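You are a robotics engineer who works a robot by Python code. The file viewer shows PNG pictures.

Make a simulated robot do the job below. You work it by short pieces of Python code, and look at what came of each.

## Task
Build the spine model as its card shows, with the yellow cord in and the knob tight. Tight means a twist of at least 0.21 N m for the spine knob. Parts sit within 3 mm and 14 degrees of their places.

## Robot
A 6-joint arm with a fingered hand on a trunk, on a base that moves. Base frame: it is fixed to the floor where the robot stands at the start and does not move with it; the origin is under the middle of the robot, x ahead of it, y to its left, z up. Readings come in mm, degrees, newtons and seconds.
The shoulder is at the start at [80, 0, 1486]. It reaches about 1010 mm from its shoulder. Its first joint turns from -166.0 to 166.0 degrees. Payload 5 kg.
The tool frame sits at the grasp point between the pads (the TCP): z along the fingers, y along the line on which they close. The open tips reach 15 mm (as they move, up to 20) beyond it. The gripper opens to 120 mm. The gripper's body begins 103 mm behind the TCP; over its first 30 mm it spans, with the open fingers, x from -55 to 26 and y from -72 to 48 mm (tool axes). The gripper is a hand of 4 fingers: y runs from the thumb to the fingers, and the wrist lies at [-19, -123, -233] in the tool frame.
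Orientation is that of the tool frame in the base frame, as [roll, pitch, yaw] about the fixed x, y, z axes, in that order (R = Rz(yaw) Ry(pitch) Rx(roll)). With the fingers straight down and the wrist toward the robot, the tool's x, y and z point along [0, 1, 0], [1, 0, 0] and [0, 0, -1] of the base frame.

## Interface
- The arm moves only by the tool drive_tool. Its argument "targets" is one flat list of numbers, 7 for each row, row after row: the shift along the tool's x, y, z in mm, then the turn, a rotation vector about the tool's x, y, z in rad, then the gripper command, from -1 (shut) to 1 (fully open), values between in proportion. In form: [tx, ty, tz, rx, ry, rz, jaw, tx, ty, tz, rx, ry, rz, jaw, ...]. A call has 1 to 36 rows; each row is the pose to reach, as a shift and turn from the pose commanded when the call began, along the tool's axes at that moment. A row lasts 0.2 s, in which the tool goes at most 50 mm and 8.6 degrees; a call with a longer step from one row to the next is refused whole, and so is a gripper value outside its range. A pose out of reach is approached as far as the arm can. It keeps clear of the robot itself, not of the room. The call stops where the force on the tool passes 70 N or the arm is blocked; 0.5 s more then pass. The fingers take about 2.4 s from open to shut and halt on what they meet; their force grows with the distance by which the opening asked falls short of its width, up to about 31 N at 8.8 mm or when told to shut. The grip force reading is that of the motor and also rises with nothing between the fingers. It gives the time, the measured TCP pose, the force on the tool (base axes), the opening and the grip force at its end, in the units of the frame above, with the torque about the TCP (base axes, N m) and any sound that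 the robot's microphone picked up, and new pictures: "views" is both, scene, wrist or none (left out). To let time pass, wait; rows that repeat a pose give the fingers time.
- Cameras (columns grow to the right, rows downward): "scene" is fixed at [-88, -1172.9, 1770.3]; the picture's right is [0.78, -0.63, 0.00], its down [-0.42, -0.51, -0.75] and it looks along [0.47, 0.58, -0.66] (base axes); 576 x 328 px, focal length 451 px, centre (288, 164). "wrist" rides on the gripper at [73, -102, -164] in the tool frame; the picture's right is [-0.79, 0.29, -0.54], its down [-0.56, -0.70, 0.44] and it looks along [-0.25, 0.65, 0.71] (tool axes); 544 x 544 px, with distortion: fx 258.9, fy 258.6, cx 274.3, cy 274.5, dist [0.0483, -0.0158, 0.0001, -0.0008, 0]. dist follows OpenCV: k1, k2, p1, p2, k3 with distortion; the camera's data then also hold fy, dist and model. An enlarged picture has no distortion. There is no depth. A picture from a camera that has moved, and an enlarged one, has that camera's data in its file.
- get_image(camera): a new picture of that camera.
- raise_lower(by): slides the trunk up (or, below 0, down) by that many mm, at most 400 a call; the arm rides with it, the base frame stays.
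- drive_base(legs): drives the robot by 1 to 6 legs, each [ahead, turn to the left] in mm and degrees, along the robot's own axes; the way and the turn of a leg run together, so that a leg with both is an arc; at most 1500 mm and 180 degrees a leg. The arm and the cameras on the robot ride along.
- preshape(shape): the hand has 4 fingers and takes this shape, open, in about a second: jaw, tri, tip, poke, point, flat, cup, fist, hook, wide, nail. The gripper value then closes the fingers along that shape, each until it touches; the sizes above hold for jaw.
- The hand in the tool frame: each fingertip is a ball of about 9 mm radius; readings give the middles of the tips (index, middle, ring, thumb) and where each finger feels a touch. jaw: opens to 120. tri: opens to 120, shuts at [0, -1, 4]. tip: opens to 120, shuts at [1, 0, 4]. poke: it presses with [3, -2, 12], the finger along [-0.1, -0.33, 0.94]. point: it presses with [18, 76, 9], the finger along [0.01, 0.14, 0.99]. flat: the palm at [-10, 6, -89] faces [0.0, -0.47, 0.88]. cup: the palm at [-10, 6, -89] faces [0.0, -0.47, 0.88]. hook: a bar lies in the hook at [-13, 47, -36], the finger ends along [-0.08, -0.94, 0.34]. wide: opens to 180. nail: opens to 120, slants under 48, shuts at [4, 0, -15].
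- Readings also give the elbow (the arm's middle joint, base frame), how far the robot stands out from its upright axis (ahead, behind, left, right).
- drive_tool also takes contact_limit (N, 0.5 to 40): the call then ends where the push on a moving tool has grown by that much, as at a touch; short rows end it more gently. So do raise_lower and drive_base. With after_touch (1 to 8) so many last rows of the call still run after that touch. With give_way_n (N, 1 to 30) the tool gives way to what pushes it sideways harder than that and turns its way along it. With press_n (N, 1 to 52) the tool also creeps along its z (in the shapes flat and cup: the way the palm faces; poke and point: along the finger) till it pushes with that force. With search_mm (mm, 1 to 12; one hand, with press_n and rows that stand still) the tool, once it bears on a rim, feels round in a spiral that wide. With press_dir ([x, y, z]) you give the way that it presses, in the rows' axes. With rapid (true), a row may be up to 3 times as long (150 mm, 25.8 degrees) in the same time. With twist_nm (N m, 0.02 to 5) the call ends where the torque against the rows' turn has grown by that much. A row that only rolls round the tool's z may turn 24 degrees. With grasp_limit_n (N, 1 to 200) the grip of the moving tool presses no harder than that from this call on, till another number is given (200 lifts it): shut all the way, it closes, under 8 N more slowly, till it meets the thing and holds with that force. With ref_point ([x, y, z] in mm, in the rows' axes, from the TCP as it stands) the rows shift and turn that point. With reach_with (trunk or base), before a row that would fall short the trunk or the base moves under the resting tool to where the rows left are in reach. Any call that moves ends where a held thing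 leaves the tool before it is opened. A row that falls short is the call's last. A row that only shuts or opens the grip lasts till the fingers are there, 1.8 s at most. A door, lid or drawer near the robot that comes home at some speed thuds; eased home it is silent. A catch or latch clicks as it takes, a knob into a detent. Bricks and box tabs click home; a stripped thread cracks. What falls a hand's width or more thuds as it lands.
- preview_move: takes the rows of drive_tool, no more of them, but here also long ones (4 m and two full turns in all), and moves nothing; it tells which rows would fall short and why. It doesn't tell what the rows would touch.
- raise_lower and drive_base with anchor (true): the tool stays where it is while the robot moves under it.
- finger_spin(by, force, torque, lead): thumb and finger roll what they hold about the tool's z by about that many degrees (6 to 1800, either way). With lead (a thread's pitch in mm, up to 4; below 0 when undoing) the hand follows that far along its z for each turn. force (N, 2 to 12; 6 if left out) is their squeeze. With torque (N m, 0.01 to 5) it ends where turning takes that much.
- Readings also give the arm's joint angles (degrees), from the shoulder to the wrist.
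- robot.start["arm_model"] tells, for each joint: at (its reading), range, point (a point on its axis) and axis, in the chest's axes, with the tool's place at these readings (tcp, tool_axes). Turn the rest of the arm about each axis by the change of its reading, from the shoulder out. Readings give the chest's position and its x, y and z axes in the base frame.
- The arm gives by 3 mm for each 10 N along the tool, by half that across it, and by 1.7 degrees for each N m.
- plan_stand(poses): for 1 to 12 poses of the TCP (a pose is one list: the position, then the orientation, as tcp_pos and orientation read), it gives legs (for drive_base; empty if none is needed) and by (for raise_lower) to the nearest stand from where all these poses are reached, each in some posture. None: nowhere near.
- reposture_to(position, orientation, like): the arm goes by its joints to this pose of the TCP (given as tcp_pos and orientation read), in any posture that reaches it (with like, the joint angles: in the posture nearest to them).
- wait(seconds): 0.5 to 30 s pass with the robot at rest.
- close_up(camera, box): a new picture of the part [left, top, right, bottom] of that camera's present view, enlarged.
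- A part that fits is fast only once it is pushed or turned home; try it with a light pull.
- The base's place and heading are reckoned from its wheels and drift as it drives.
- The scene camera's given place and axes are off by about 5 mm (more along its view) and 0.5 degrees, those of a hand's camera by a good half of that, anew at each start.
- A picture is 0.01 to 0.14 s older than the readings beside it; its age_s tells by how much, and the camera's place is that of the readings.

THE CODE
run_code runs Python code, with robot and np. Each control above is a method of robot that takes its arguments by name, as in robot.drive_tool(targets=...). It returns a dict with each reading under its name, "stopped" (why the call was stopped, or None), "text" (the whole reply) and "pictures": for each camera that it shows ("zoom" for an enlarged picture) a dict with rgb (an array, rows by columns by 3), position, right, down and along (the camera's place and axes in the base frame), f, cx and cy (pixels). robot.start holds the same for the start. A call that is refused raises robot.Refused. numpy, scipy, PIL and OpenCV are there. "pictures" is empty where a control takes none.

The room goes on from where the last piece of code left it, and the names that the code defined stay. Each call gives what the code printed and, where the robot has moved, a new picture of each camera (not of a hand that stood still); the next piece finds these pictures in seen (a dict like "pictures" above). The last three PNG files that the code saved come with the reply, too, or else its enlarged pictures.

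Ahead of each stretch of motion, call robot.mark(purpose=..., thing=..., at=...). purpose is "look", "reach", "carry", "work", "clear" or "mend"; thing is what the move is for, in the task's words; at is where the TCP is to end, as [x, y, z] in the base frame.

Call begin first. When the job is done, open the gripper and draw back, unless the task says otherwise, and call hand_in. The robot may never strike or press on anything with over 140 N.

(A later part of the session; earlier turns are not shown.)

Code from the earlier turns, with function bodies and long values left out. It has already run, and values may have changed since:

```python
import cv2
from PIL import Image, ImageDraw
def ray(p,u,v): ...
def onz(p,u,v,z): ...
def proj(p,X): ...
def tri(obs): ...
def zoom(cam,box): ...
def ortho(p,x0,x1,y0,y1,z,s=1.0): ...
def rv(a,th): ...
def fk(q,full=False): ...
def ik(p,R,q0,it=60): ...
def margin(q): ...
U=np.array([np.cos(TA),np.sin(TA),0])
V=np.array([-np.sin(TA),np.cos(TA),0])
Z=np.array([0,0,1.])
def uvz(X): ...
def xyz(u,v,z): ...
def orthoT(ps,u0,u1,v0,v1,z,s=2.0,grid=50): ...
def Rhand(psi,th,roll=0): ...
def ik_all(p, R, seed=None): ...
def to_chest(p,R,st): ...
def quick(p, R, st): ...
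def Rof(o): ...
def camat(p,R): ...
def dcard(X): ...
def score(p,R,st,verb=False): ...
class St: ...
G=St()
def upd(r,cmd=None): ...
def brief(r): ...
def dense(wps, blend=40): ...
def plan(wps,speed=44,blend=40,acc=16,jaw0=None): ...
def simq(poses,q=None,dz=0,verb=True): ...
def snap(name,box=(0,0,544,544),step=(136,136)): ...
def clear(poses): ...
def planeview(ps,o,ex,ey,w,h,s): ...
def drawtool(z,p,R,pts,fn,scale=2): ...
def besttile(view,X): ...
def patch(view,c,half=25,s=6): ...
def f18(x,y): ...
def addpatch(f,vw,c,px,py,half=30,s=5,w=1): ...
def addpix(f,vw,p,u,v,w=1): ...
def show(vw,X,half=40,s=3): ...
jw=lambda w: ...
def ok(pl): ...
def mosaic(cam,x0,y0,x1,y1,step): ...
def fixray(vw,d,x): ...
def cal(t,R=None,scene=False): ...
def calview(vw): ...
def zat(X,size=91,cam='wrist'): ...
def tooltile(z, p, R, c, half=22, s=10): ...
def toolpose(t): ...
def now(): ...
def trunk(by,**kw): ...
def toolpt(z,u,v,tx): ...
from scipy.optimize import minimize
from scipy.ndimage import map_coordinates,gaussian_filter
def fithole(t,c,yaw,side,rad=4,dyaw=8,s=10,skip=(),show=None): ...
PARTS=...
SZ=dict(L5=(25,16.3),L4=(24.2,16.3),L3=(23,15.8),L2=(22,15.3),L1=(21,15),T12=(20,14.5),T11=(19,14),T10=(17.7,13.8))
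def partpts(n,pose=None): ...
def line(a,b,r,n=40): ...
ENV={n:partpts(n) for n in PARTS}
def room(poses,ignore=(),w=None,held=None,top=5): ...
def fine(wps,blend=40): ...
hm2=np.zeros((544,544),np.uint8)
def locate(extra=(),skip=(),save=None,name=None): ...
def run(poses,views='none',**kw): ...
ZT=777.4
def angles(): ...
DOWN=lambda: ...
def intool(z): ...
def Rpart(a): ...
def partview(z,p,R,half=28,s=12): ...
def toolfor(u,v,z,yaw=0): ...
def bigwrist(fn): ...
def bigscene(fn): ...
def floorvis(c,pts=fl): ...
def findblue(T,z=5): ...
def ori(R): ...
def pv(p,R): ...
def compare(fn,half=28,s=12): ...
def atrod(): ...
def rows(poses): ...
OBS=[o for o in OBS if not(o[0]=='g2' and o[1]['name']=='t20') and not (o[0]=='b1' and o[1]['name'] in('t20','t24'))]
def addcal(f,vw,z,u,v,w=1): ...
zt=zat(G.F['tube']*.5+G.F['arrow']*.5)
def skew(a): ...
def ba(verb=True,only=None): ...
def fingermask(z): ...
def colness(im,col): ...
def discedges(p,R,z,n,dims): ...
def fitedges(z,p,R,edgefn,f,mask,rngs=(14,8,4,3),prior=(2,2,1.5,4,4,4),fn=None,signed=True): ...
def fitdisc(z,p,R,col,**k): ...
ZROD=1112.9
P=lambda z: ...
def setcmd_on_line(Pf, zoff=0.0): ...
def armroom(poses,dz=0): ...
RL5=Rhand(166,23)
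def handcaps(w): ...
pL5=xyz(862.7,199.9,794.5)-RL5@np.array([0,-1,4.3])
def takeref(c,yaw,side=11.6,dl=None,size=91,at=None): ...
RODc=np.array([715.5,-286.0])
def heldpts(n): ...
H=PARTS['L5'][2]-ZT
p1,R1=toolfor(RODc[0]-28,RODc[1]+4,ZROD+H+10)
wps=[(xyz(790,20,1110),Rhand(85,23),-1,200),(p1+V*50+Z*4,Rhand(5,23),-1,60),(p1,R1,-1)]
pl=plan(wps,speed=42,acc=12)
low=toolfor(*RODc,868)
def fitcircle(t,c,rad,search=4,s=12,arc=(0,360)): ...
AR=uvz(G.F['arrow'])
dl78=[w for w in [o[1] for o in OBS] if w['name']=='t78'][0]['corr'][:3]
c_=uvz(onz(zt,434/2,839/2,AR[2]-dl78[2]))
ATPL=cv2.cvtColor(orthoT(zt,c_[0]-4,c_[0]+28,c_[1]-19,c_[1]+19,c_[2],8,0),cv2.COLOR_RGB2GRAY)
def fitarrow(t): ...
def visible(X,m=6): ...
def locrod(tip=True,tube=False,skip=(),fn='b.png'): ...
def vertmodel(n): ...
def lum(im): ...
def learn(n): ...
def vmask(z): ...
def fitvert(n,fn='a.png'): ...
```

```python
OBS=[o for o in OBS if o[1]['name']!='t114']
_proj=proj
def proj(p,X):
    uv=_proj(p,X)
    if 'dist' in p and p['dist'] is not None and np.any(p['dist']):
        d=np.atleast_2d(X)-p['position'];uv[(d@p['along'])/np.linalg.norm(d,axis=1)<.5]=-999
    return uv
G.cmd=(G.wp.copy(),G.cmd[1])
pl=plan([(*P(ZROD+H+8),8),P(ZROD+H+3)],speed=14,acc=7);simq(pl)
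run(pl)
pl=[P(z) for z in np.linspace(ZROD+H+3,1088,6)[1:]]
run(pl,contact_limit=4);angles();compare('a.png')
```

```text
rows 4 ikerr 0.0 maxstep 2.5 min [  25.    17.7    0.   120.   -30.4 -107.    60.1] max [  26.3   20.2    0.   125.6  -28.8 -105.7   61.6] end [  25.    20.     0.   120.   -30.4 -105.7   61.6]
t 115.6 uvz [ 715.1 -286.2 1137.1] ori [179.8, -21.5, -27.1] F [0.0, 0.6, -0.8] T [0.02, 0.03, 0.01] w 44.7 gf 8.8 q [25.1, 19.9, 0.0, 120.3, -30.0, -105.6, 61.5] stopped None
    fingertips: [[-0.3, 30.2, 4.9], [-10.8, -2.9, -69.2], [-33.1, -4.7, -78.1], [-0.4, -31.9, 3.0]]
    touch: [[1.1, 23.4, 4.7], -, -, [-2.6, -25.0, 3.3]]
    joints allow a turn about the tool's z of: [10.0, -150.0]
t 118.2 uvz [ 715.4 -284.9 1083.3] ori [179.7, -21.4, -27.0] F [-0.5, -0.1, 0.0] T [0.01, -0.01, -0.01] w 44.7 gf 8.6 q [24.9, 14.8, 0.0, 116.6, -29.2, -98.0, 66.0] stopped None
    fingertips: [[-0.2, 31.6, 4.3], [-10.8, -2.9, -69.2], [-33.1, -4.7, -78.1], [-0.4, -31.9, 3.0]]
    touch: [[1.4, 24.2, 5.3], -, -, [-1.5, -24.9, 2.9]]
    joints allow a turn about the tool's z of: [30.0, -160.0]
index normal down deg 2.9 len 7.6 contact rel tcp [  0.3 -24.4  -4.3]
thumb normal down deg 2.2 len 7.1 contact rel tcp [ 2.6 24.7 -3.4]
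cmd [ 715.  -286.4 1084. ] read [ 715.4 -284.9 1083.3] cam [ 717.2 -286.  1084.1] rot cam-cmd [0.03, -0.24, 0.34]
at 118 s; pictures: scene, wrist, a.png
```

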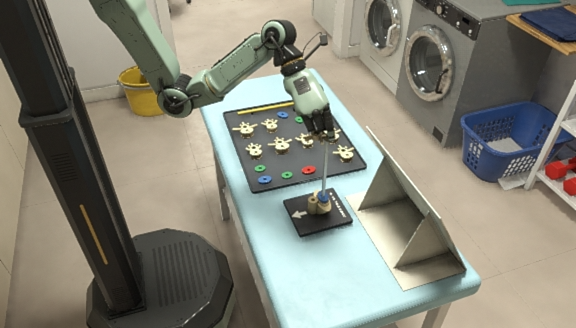

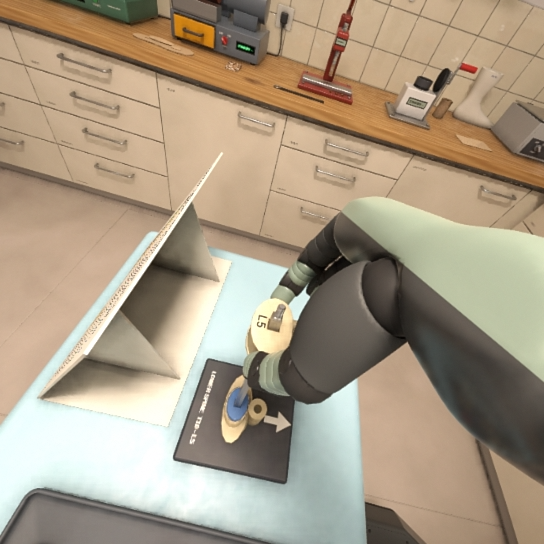

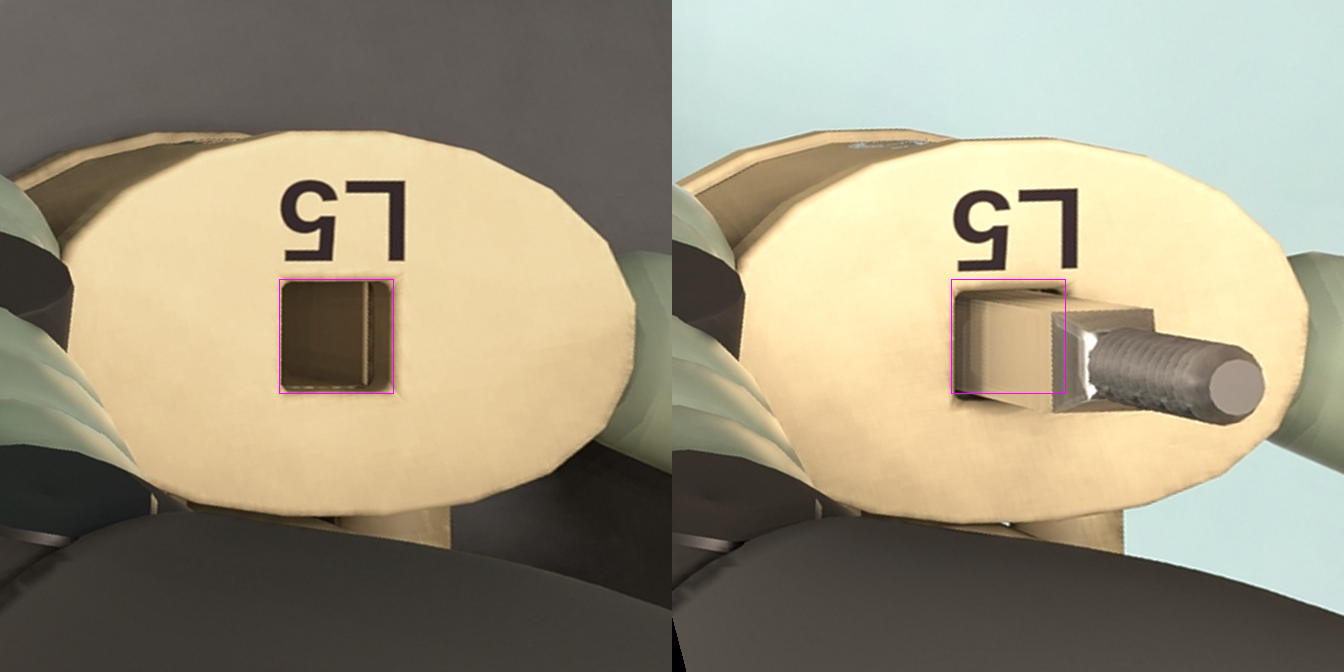

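```python
pl=plan([P(874)],speed=24,acc=8)
run(pl)
if np.linalg.norm(G.r['contact_force'])<6:
    run([P(z) for z in (872,870.5,869,868,867,866,865,864)],contact_limit=3)
angles();compare('a.png');print('top',uvz(G.tp+G.tR@G.hp))
def scenez(X,size=96,fn='c.png'):
    z3=zat(X,size,'scene');G.z3=z3;Image.fromarray(cv2.resize(z3['rgb'],None,fx=2,fy=2,interpolation=cv2.INTER_CUBIC)).save(fn)
scenez(xyz(*RODc,860))
```

```text
t 120.7 uvz [ 713.4 -287.1  865.4] ori [179.8, -21.4, -27.1] F [1.8, -1.0, -1.0] T [-0.04, -0.01, -0.01] w 44.7 gf 9.0 q [25.2, 5.8, 0.0, 90.1, -31.4, -67.0, 83.6] stopped None
    fingertips: [[0.0, 28.4, 4.4], [-10.8, -2.9, -69.2], [-33.1, -4.7, -78.1], [0.0, -32.6, 2.9]]
    touch: [[1.1, 22.9, 5.2], -, -, [-0.9, -26.3, 2.5]]
    joints allow a turn about the tool's z of: [110.0, -220.0]
t 122.0 uvz [ 713.6 -287.1  864.9] ori [179.7, -21.4, -27.1] F [0.7, -0.4, 1.9] T [-0.01, 0.02, -0.01] w 44.9 gf 8.7 q [25.2, 5.9, 0.0, 89.9, -31.5, -66.9, 83.7] stopped stopped in row 4: the force on the tool changed by as much as was asked; the commanded pose now lies on the row's line, as far along as the tool got
    fingertips: [[0.0, 28.4, 4.4], [-10.8, -2.9, -69.2], [-33.1, -4.7, -78.1], [0.0, -32.6, 2.9]]
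    touch: [[0.7, 23.5, 5.1], -, -, [-1.0, -26.9, 3.6]]
    joints allow a turn about the tool's z of: [110.0, -220.0]
    stopped in row 4: the force on the tool changed by as much as was asked; the commanded pose now lies on the row's line, as far along as the tool got
index normal down deg 4.8 len 5.0 contact rel tcp [ -0.3 -23.7  -4.4]
thumb normal down deg 9.8 len 5.8 contact rel tcp [ 3.6 26.6 -3.8]
cmd [ 713.6 -287.1  864.9] read [ 713.6 -287.1  864.9] cam [ 714.7 -287.7  865.3] rot cam-cmd [0.15, -0.14, 0.28]
top [ 715.2 -287.3  869.2]
at 122 s; pictures: scene, wrist, a.png, c.png
```

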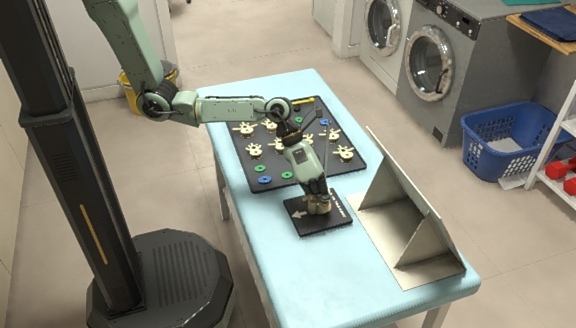

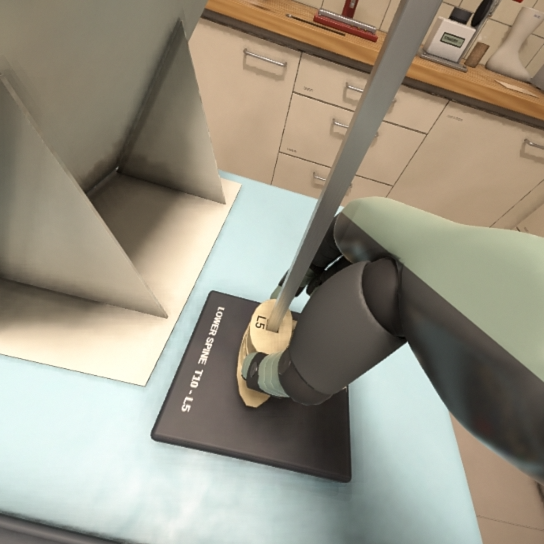

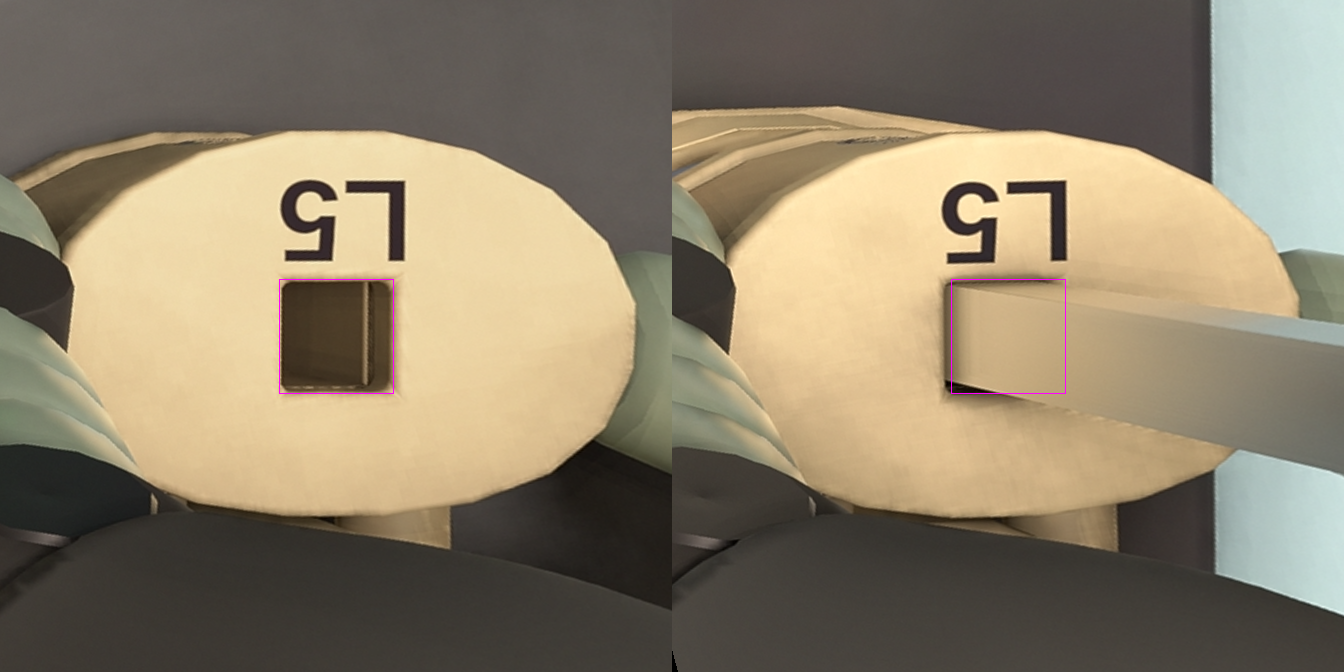

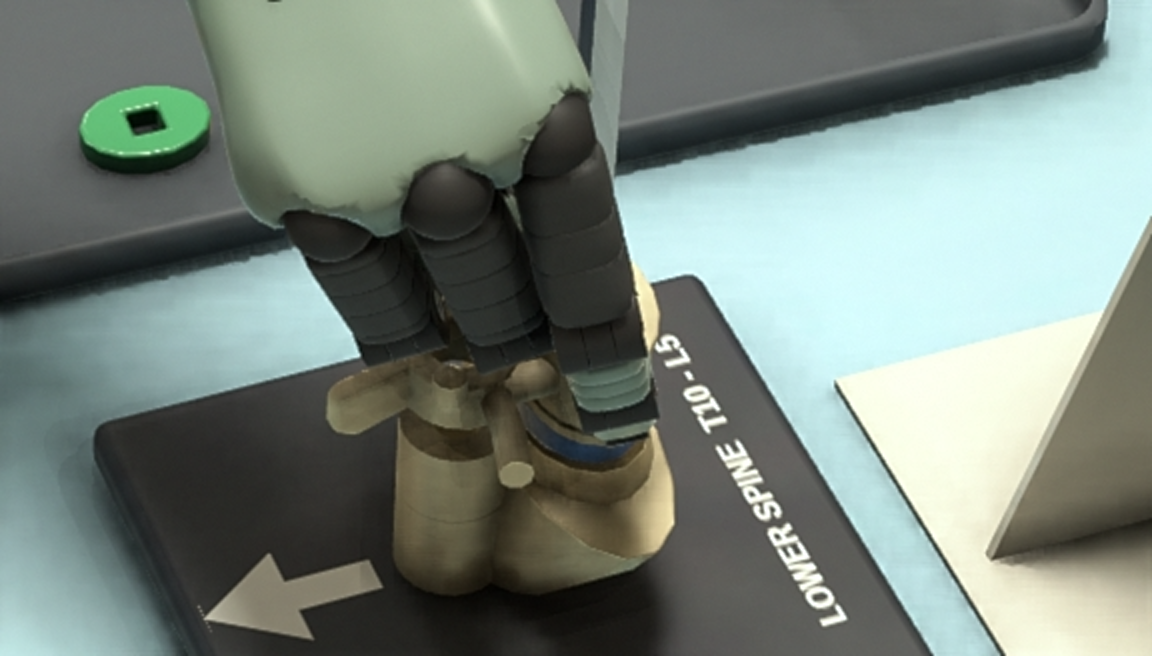

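```python
STACK=[('b1',842.),('L5',868.8)]
ENV['stack']=np.vstack([partpts(n,(*RODc,z,0)) for n,z in STACK])
robot.mark(purpose='clear',thing='L5',at=list(G.p-U*55+Z*35))
c0=(G.tp.copy(),G.cmd[1]);r=robot.preshape(shape='nail');upd(r,c0);brief(r);G.jaw=1;G.shape='nail'
TIPN=np.array([3.1,-.8,-15.8])
def discpose(n,psi,th=24,off=0):
    u,v,z,a=PARTS[n];R=Rhand(psi,th);h=np.cos(np.radians(psi))*U+np.sin(np.radians(psi))*V
    return xyz(u,v,ZT+10.7)-h*off-R@TIPN,R
pg,Rg=discpose('red',-.5)
room([(pg,Rg,jw(40))])
p0=G.cmd[0]
wps=[(p0+Z*30-U*6,G.cmd[1],jw(110),15),(p0+Z*42-U*65,Rhand(-3,23),jw(90),30),(xyz(670,-170,890),Rg,jw(60),50),(pg+Z*45,Rg,jw(40),25),(pg+Z*17,Rg,jw(40))]
pl=plan(wps,acc=10);armroom(pl);room(fine(wps)[::2])
if ok(pl+[(pg,Rg,0)]):
    robot.mark(purpose='reach',thing='red disc',at=list(pg))
    run(pl);locate(extra=('red',),save='a.png');scenez(xyz(*RODc,860));z1=zat(G.tp+G.tR@np.array([0,0,0]),110);drawtool(z1,G.tp,G.tR,G.r['fingertips'],'b.png')
```

```text
t 122.9 uvz [ 713.  -287.8  864. ] ori [179.8, -21.4, -27.1] F [0.7, 0.0, 0.4] T [0.01, 0.04, 0.03] w 108.8 gf 0.0 q [25.2, 5.9, 0.0, 89.8, -31.5, -66.9, 83.7] stopped None
    fingertips: [[0.0, 65.8, 4.1], [-10.5, -3.9, -56.1], [-33.0, -8.3, -68.0], [-0.6, -67.9, 2.8]]
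room [('rim', (2.9, 'index', 0)), ('red', (4.3, 'index', 0)), ('g1', (8.2, 'ring', 0)), ('L4', (49.3, 'thumb', 0)), ('T10', (59.7, 'thumb', 0))]
rows 12 ikerr 0.0 maxstep 6.7 min [  2.2  -7.2   0.   80.8 -40.9 -70.9  72.9] max [ 29.6   5.9   0.  108.2 -25.2 -64.4 108.4] end [  2.2   2.2   0.   80.8 -40.9 -64.4 108.4]
arm room [('rod', (96, 0)), ('L4', (129, 11)), ('T12', (130, 11))]
room [('rod', (7.7, 'palm', 0)), ('red', (17.2, 'index', 27)), ('stack', (21.2, 'index', 14)), ('rim', (23.0, 'index', 27)), ('g1', (28.2, 'ring', 27))]
t 127.0 uvz [ 741.2 -106.3  790.7] ori [-179.8, -23.8, -20.9] F [0.4, 0.5, -0.9] T [0.02, -0.03, 0.0] w 40.6 gf 0.1 q [1.7, 1.9, 0.0, 81.3, -40.7, -65.1, 108.4] stopped None
    fingertips: [[3.1, 28.2, -14.7], [-10.7, -4.5, -56.0], [-33.5, -8.4, -65.3], [3.1, -29.7, -16.8]]
    joints allow a turn about the tool's z of: [90.0, -50.0]
cmd [ 743.1 -109.6  789.4] read [ 741.2 -106.3  790.7] cam [ 741.8 -108.   790.9] rot cam-cmd [0.18, 0.19, 0.01]
delta [-0.4  0.4  0.3] world tool [ 741.4 -107.6  791.1] minus cmd [-1.7  2.   1.7] [('L1', 0.18, np.float64(-90.0)), ('T10', 0.19, np.float64(-90.0)), ('red', 0.28, np.float64(90.0)), ('g0', 0.35, np.float64(89.7))]
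at 127 s; pictures: scene, wrist, a.png, c.png, b.png
```

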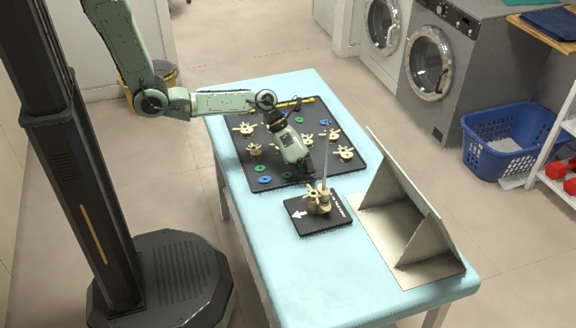

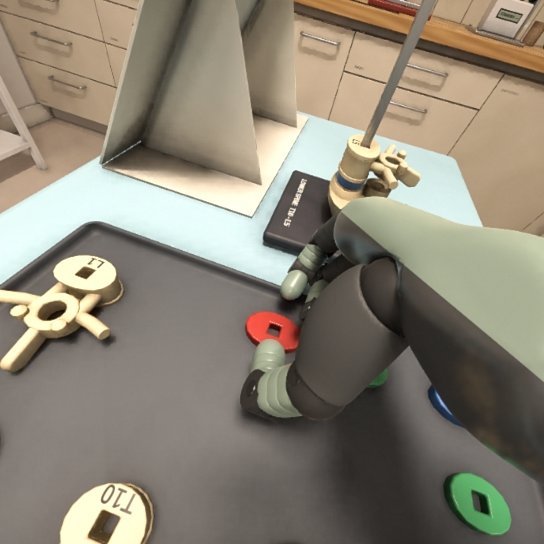

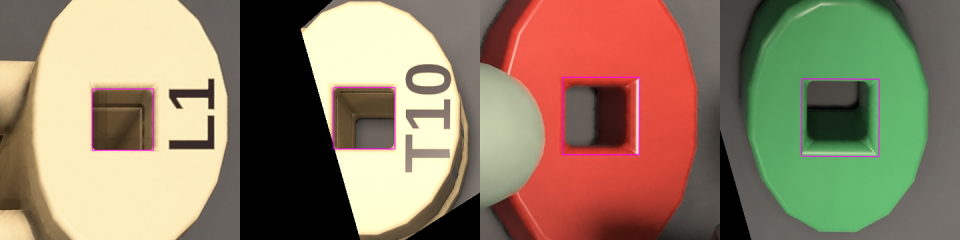

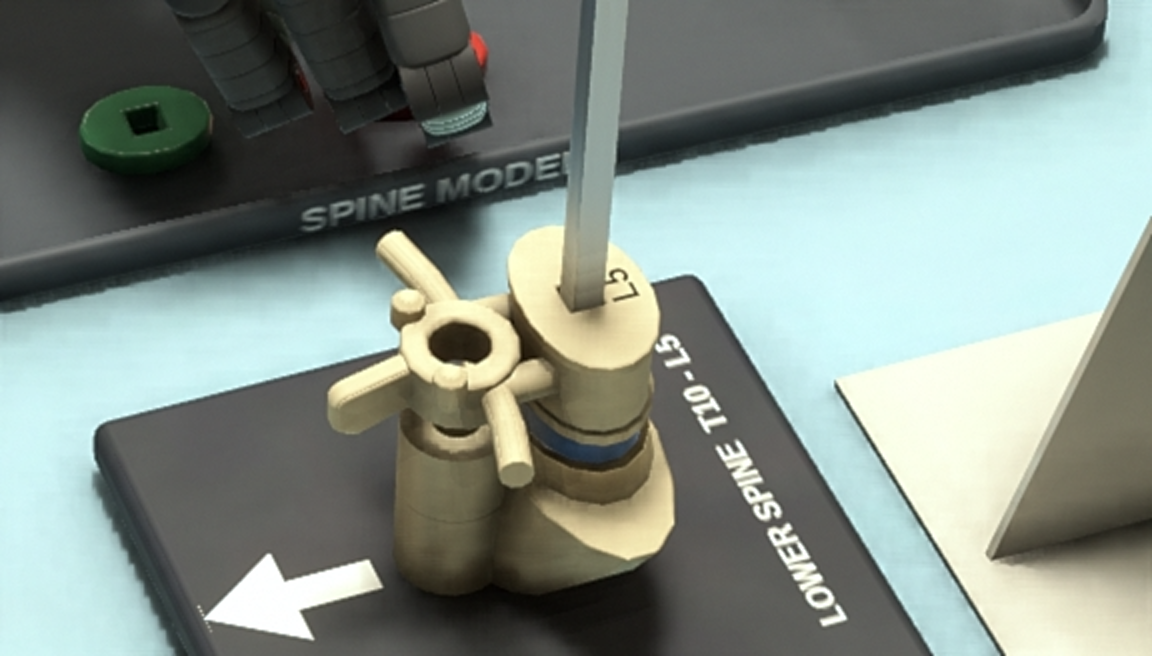

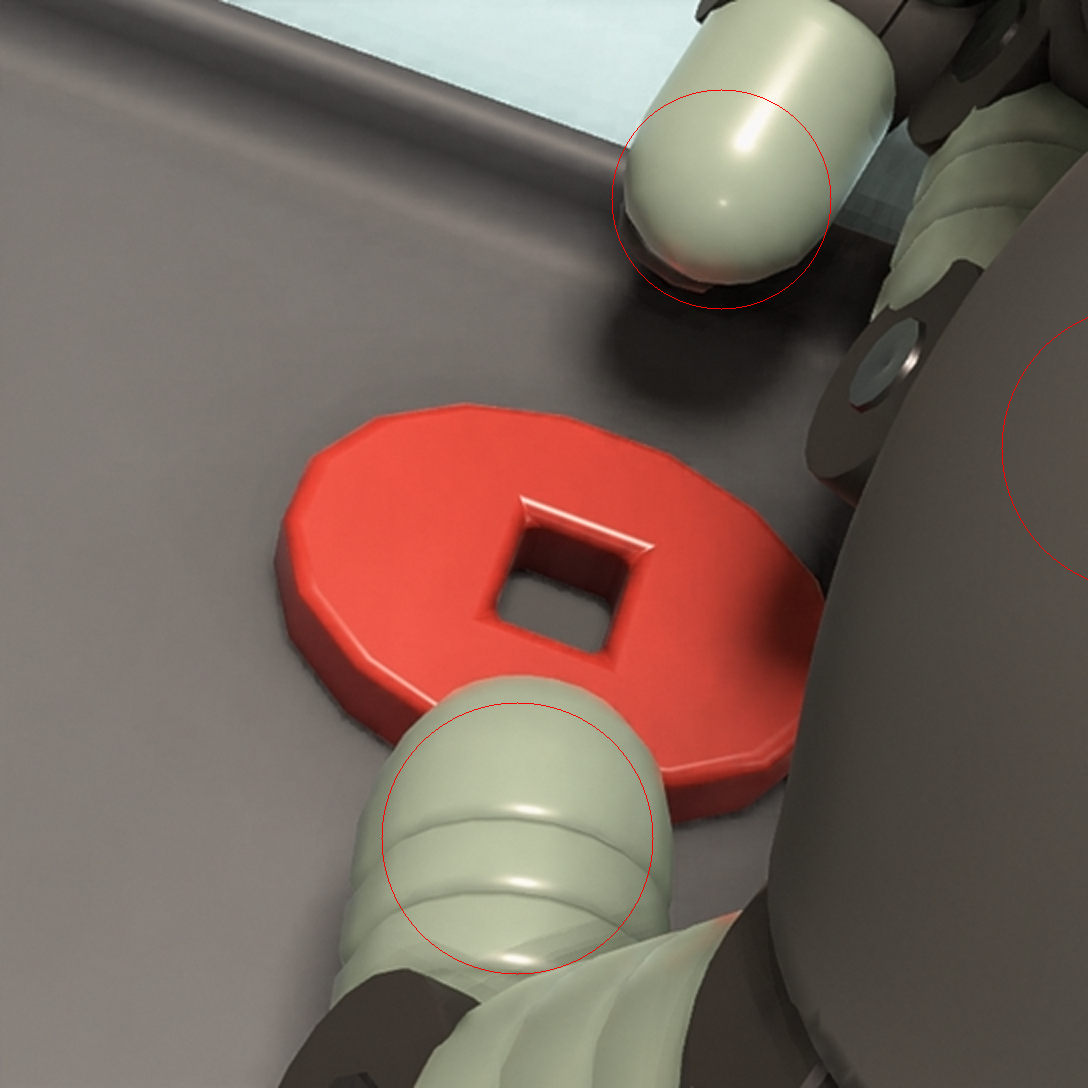

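```python
TIPN=np.array([3.0,-.2,-15.8])
def pickdisc(n,psi,force=5):
    G.cmd=(G.wp.copy(),G.cmd[1]);pg,Rg=discpose(n,psi);j=G.jaw
    h0=(G.cmd[0]-pg)[2]
    run([(pg+Z*h,Rg,j) for h in (h0*.7,h0*.4,h0*.2,1.8,1.2)])
    run([(G.cmd[0],Rg,j)]*3+[(G.cmd[0],Rg,-1)]*3,press_n=2.5,press_dir=DOWN(),grasp_limit_n=force);angles()
    locate(skip=(n,));takeref(PARTS[n][:3],psi-90)
    G.cmd=(G.wp.copy(),Rg);ENV.pop(n,None)
    print('tips over tray',[round(float((G.wp+G.tR@np.array(G.r['fingertips'][k]))[2]-ZT),1) for k in(0,3)])
pickdisc('red',-.3)
robot.mark(purpose='carry',thing='red disc',at=list(xyz(*RODc,868)))
run([(G.cmd[0]+Z*h,G.cmd[1],-1) for h in(3,9,17,23)]);angles();compare('a.png')
pa,Ra,ia=fitdisc(G.ref['z'],G.ref['p'],G.ref['R'],'r');pb,Rb,ib=fitdisc(G.z2,G.ref['p'],G.ref['R'],'r')
Image.fromarray(np.hstack([ia,ib])).save('b.png')
```

```text
t 128.3 uvz [ 745.  -109.5  776.4] ori [179.7, -24.0, -20.6] F [0.4, 0.3, 5.4] T [-0.17, 0.1, -0.03] w 39.5 gf 0.1 q [1.9, 3.0, 0.0, 77.3, -42.0, -62.7, 110.5] stopped None
    fingertips: [[2.8, 28.3, -14.7], [-10.7, -4.5, -56.0], [-33.5, -8.4, -65.3], [3.1, -29.7, -16.8]]
    touch: [[-1.5, 37.7, -11.1], -, -, -]
    joints allow a turn about the tool's z of: [90.0, -50.0]
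t 130.7 uvz [ 745.  -109.   776.7] ori [-179.9, -23.8, -20.7] F [0.6, 1.0, 3.4] T [-0.09, 0.03, -0.01] w 23.3 gf 4.9 q [2.0, 3.0, 0.0, 77.6, -41.6, -62.9, 110.1] stopped None
    mean force: [-0.2, 0.45, 2.89]
    fingertips: [[4.7, 20.4, -13.9], [-10.5, -3.7, -65.8], [-32.7, -8.2, -74.4], [3.3, -23.5, -16.8]]
    touch: [[-1.1, 14.3, -7.2], -, -, [-0.7, -17.1, -6.9]]
    joints allow a turn about the tool's z of: [90.0, -50.0]
index normal down deg 51.9 len 10.8 contact rel tcp [ -4.  -14.3   6.1]
thumb normal down deg 59.1 len 12.4 contact rel tcp [-3.3 17.1  6.1]
cmd [ 745.  -109.   776.7] read [ 745.  -109.   776.7] cam [ 744.5 -108.9  777.1] rot cam-cmd [0.06, 0.21, -0.11]
delta [ 0.8 -0.8  0.2] world tool [ 745.3 -109.7  777.3] minus cmd [ 0.3 -0.7  0.6] [('L1', 0.13, np.float64(-90.0)), ('g0', 0.17, np.float64(89.2))]
ref [ 740.  -108.9  787.5] -92.0
in tool [ -0.7  -0.8 -11.4]
tips over tray [14.5, 16.6]
t 131.9 uvz [ 744.7 -110.5  799.9] ori [-179.7, -23.8, -20.7] F [0.0, 0.2, 0.1] T [-0.03, -0.01, -0.02] w 22.2 gf 2.8 q [2.2, 2.1, 0.0, 82.7, -40.1, -66.0, 106.8] stopped None
    fingertips: [[4.7, 20.4, -13.9], [-10.5, -3.9, -63.9], [-33.6, -7.0, -72.7], [3.3, -23.5, -16.8]]
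    touch: [[-2.1, 14.4, -7.2], -, -, [-2.4, -17.3, -7.0]]
    joints allow a turn about the tool's z of: [90.0, -50.0]
index normal down deg 51.7 len 11.3 contact rel tcp [ -4.9 -14.4   5.7]
thumb normal down deg 61.0 len 12.9 contact rel tcp [-4.9 17.3  5.5]
cmd [ 745.3 -109.7  800.3] read [ 744.7 -110.5  799.9] cam [ 744.6 -110.1  801.8] rot cam-cmd [0.23, 0.16, -0.14]
  fit shift [-0.92, 0.08, 1.29] turn [-1.0, -0.8, -0.0] n 74 med px 0.39
  fit shift [-1.27, 0.1, 2.09] turn [-3.0, 0.7, 1.8] n 74 med px 0.43
at 132 s; pictures: scene, wrist, a.png, b.png
```

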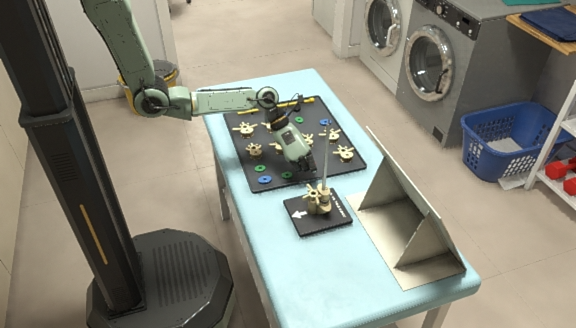

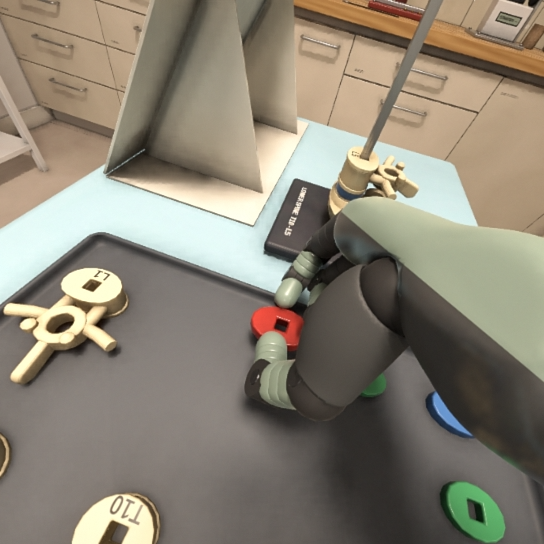

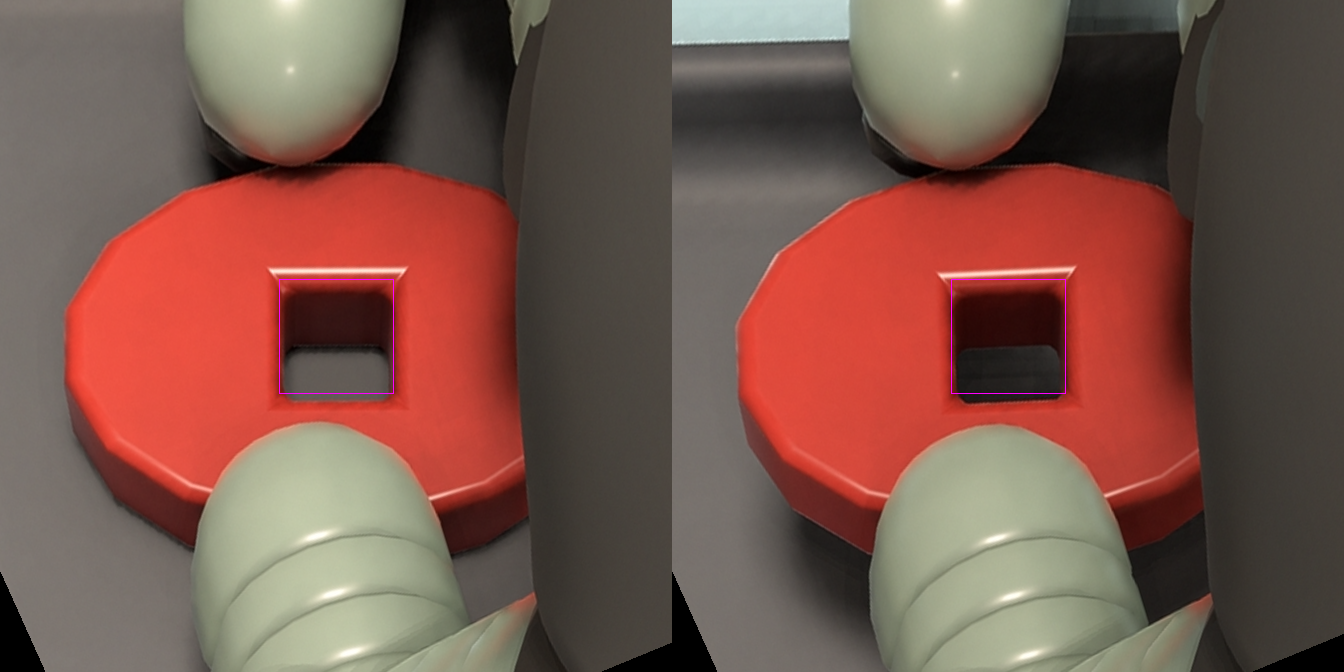

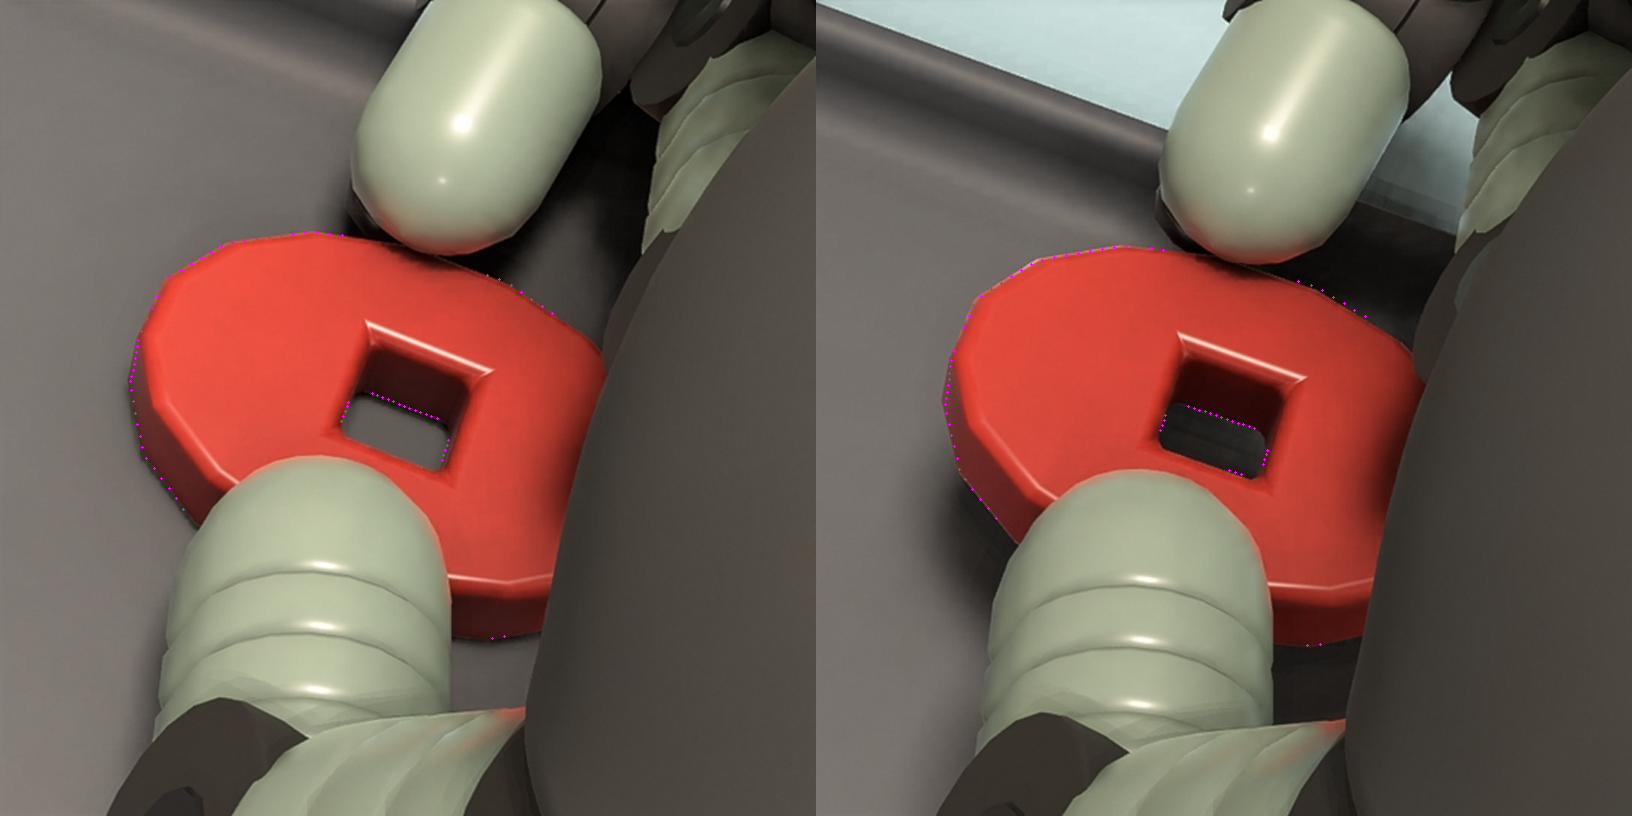

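```python
cr=[(545,-152,782.5),(931,-152,782.5),(931,290,782.5),(545,290,782.5)]
ENV['rim']=np.vstack([line(cr[i],cr[(i+1)%4],3.5,120) for i in range(4)])
G.hp,G.hR=G.ref['p'],G.ref['R']
p1,R1=toolfor(RODc[0]-28,RODc[1]-12,ZROD+10+10)
wps=[(xyz(700,-110,850),Rhand(25,24),-1,40),(xyz(655,-135,870),Rhand(85,24),-1)]
pl=plan(wps,speed=40,acc=10);armroom(pl);room(fine(wps)[::2],w=30,held=heldpts('red'))
if ok(pl):
    run(pl);angles();compare('a.png');pb,Rb,ib=fitdisc(G.z2,G.ref['p'],G.ref['R'],'r')
```

```text
rows 16 ikerr 0.0001 maxstep 13.9 min [  2.5 -10.7   0.   84.2 -39.6 -79.5 -31.9] max [ 43.4   1.2   0.  104.9  39.8 -51.  104.9] end [ 43.4   0.4   0.   96.2  39.8 -79.5 -31.9]
arm room [('rod', (134, 15)), ('L4', (144, 0)), ('T12', (144, 0))]
room [('rim', (26.9, 'ring', 0)), ('g1', (35.1, 'ring', 0)), ('stack', (48.7, 'ring', 33)), ('rod', (58.5, 'palm', 41)), ('L4', (63.1, 'thumb', 2))]
t 135.6 uvz [ 654.1 -134.7  869.5] ori [-180.0, -23.9, 64.9] F [0.2, 0.5, 0.1] T [0.0, 0.0, 0.0] w 22.8 gf 3.2 q [43.6, 0.5, 0.0, 96.2, 39.8, -79.9, -32.0] stopped None
    fingertips: [[4.7, 20.4, -13.9], [-10.5, -3.9, -63.9], [-33.6, -7.0, -72.7], [2.4, -23.4, -15.3]]
    touch: [[-0.1, 14.2, -6.2], -, -, [-2.3, -17.2, -6.8]]
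    joints allow a turn about the tool's z of: [110.0, -90.0]
index normal down deg 54.8 len 11.0 contact rel tcp [13.9 -3.8  5.6]
thumb normal down deg 57.1 len 11.5 contact rel tcp [-17.5  -3.4   5.3]
cmd [ 655. -135.  870.] read [ 654.1 -134.7  869.5] cam [ 653.8 -134.9  870.6] rot cam-cmd [0.01, 0.2, 0.15]
  fit shift [-0.66, -0.17, -0.23] turn [-3.0, -2.5, 2.2] n 80 med px 0.35
at 136 s; pictures: scene, wrist, a.png
```

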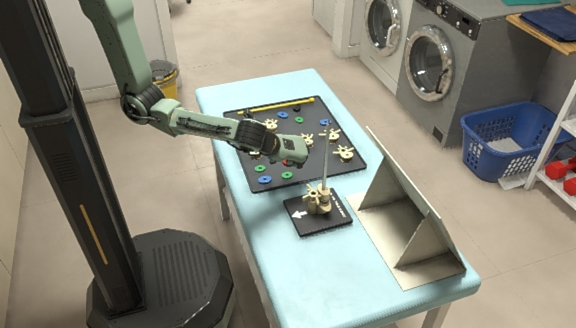

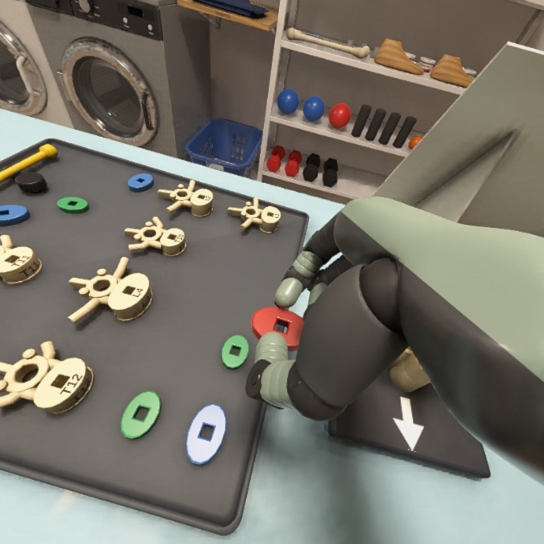

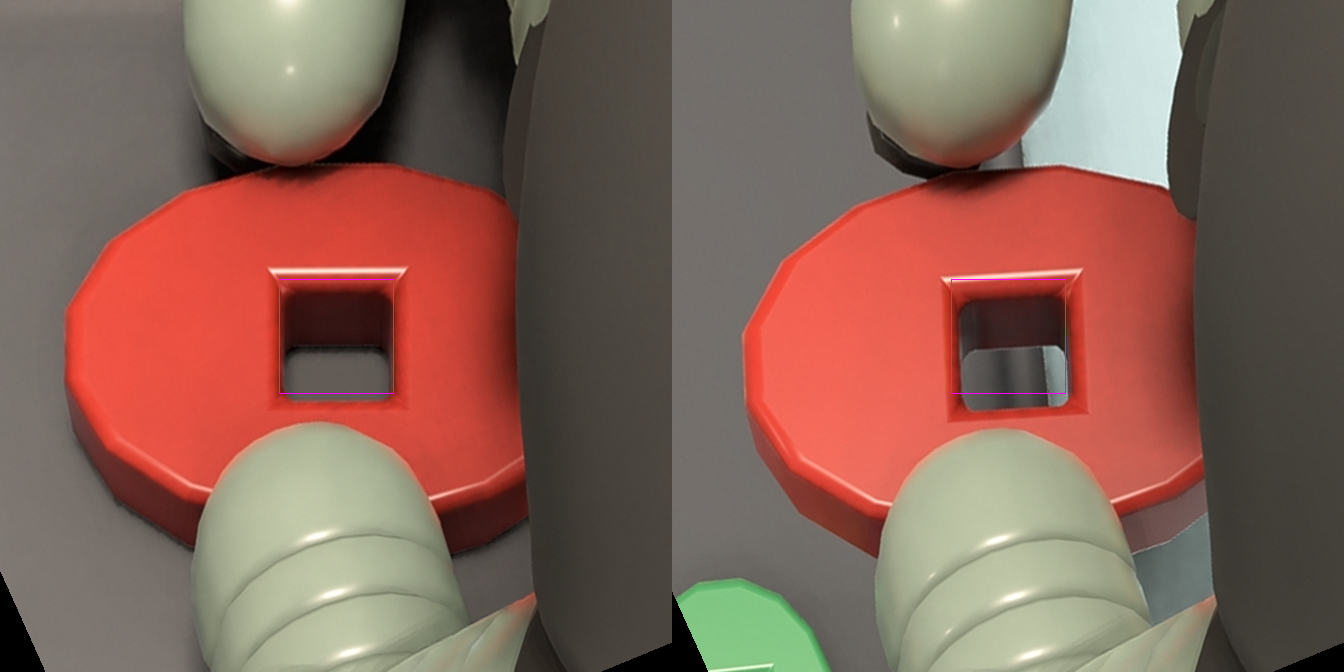

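```python
def relfit(col):
    # pose now against the pose on the tray, both by the same outline fit
    pr=(2,2,.3,3,3,4)
    if 'fit' not in G.ref: G.ref['fit']=fitdisc(G.ref['z'],G.ref['p'],G.ref['R'],col,prior=(2,2,.02,.05,.05,4))[:2]
    pa,Ra=G.ref['fit'];pb,Rb,im=fitdisc(G.z2,pa,Ra,col,prior=pr);return pb,Rb
G.hp,G.hR=relfit('r')
p1,R1=toolfor(RODc[0]-29,RODc[1]-14,ZROD+10+10)
wps=[(xyz(655,-215,1030),Rhand(86,24),-1,80),(p1-U*22+Z*4+V*8,R1,-1,25),(p1,R1,-1)]
pl=plan(wps,speed=40,acc=10);armroom(pl);room(fine(wps)[::2],w=28,held=heldpts('red'))
if ok(pl):
    run(pl);atrod();G.hp,G.hR=relfit('r');locrod(fn='c.png')
```

```text
fit shift [-0.01, 0.16, 0.0] turn [0.0, -0.0, 1.1] n 86 med px 0.53
  fit shift [-0.77, -0.53, 0.0] turn [-1.3, -2.3, 2.1] n 81 med px 0.49
rows 11 ikerr 0.0 maxstep 5.4 min [  43.9    0.9    0.    95.    39.8 -113.8  -31.3] max [ 54.1  32.1   0.  106.1  46.2 -81.  -18.2] end [  53.1   32.1    0.    95.    45.3 -112.3  -19. ]
arm room [('rod', (130, 2)), ('stack', (206, 0)), ('rim', (237, 0))]
room [('rod', (2.7, 'middle', 20)), ('stack', (51.7, 'ring', 0)), ('rim', (89.1, 'held', 0)), ('g1', (89.9, 'held', 0)), ('b0', (94.4, 'held', 0))]
t 138.3 uvz [ 686.7 -293.3 1123.6] ori [-177.2, -25.2, 67.0] F [0.5, 0.3, -0.1] T [0.0, 0.0, 0.02] w 22.2 gf 3.2 q [53.1, 32.1, 0.0, 95.1, 45.5, -112.5, -19.1] stopped None
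    fingertips: [[4.7, 20.4, -13.9], [-10.5, -3.9, -63.9], [-33.1, -6.6, -72.0], [2.4, -23.4, -15.3]]
    touch: [[-1.6, 14.1, -6.3], -, -, [-2.7, -16.5, -6.2]]
    joints allow a turn about the tool's z of: [30.0, -20.0]
index normal down deg 52.4 len 11.7 contact rel tcp [14.2 -4.5  4.4]
thumb normal down deg 58.8 len 12.5 contact rel tcp [-16.4  -4.7   5.2]
cmd [ 687.8 -294.2 1122.8] read [ 686.7 -293.3 1123.6] cam [ 688.5 -293.1 1124.2] rot cam-cmd [0.1, -0.16, 0.23]
pred tip px [498.5 450.3]
  fit shift [-0.58, -0.55, 0.0] turn [-2.8, -0.9, 0.9] n 86 med px 0.22
cmd [ 687.8 -294.2 1122.8] read [ 686.7 -293.3 1123.6] cam [ 688.5 -293.1 1124.2] rot cam-cmd [0.1, -0.16, 0.23]
delta [-1.9 -0.3 -1.6] world tool [ 686.6 -293.5 1122.6] minus cmd [-1.2  0.7 -0.2] [('L4', 0.26, np.float64(-90.2)), ('L2', 0.17, np.float64(-90.0)), ('L1', 0.19, np.float64(-90.0)), ('T12', 0.25, np.float64(-90.3)), ('T11', 0.21, np.float64(-91.3)), ('T10', 0.11, np.float64(-90.2)), ('b0', 0.19, np.float64(89.5)), ('b2', 0.67, np.float64(82.8)), ('b3', 0.25, np.float64(41.1)), ('g0', 0.64, np.float64(89.1)), ('g1', 0.16, np.float64(89.6)), ('g2', 0.36, np.float64(10.6))]
ROD delta [-1.9 -0.6 -1. ] world tool [ 686.6 -293.7 1123.3] minus cmd [-1.2  0.5  0.5] [('L4', 0.07), ('L2', 0.18), ('L1', 0.19), ('T12', 0.12), ('T11', 0.19), ('T10', 0.22), ('b0', 0.2), ('b2', 1.04), ('b3', 0.57), ('g0', 0.69), ('g1', 0.23), ('g2', 0.67), ('arrow', 0.51), ('tip', 0.11)]
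at 138 s; pictures: scene, wrist, a.png, b.png, c.png
```

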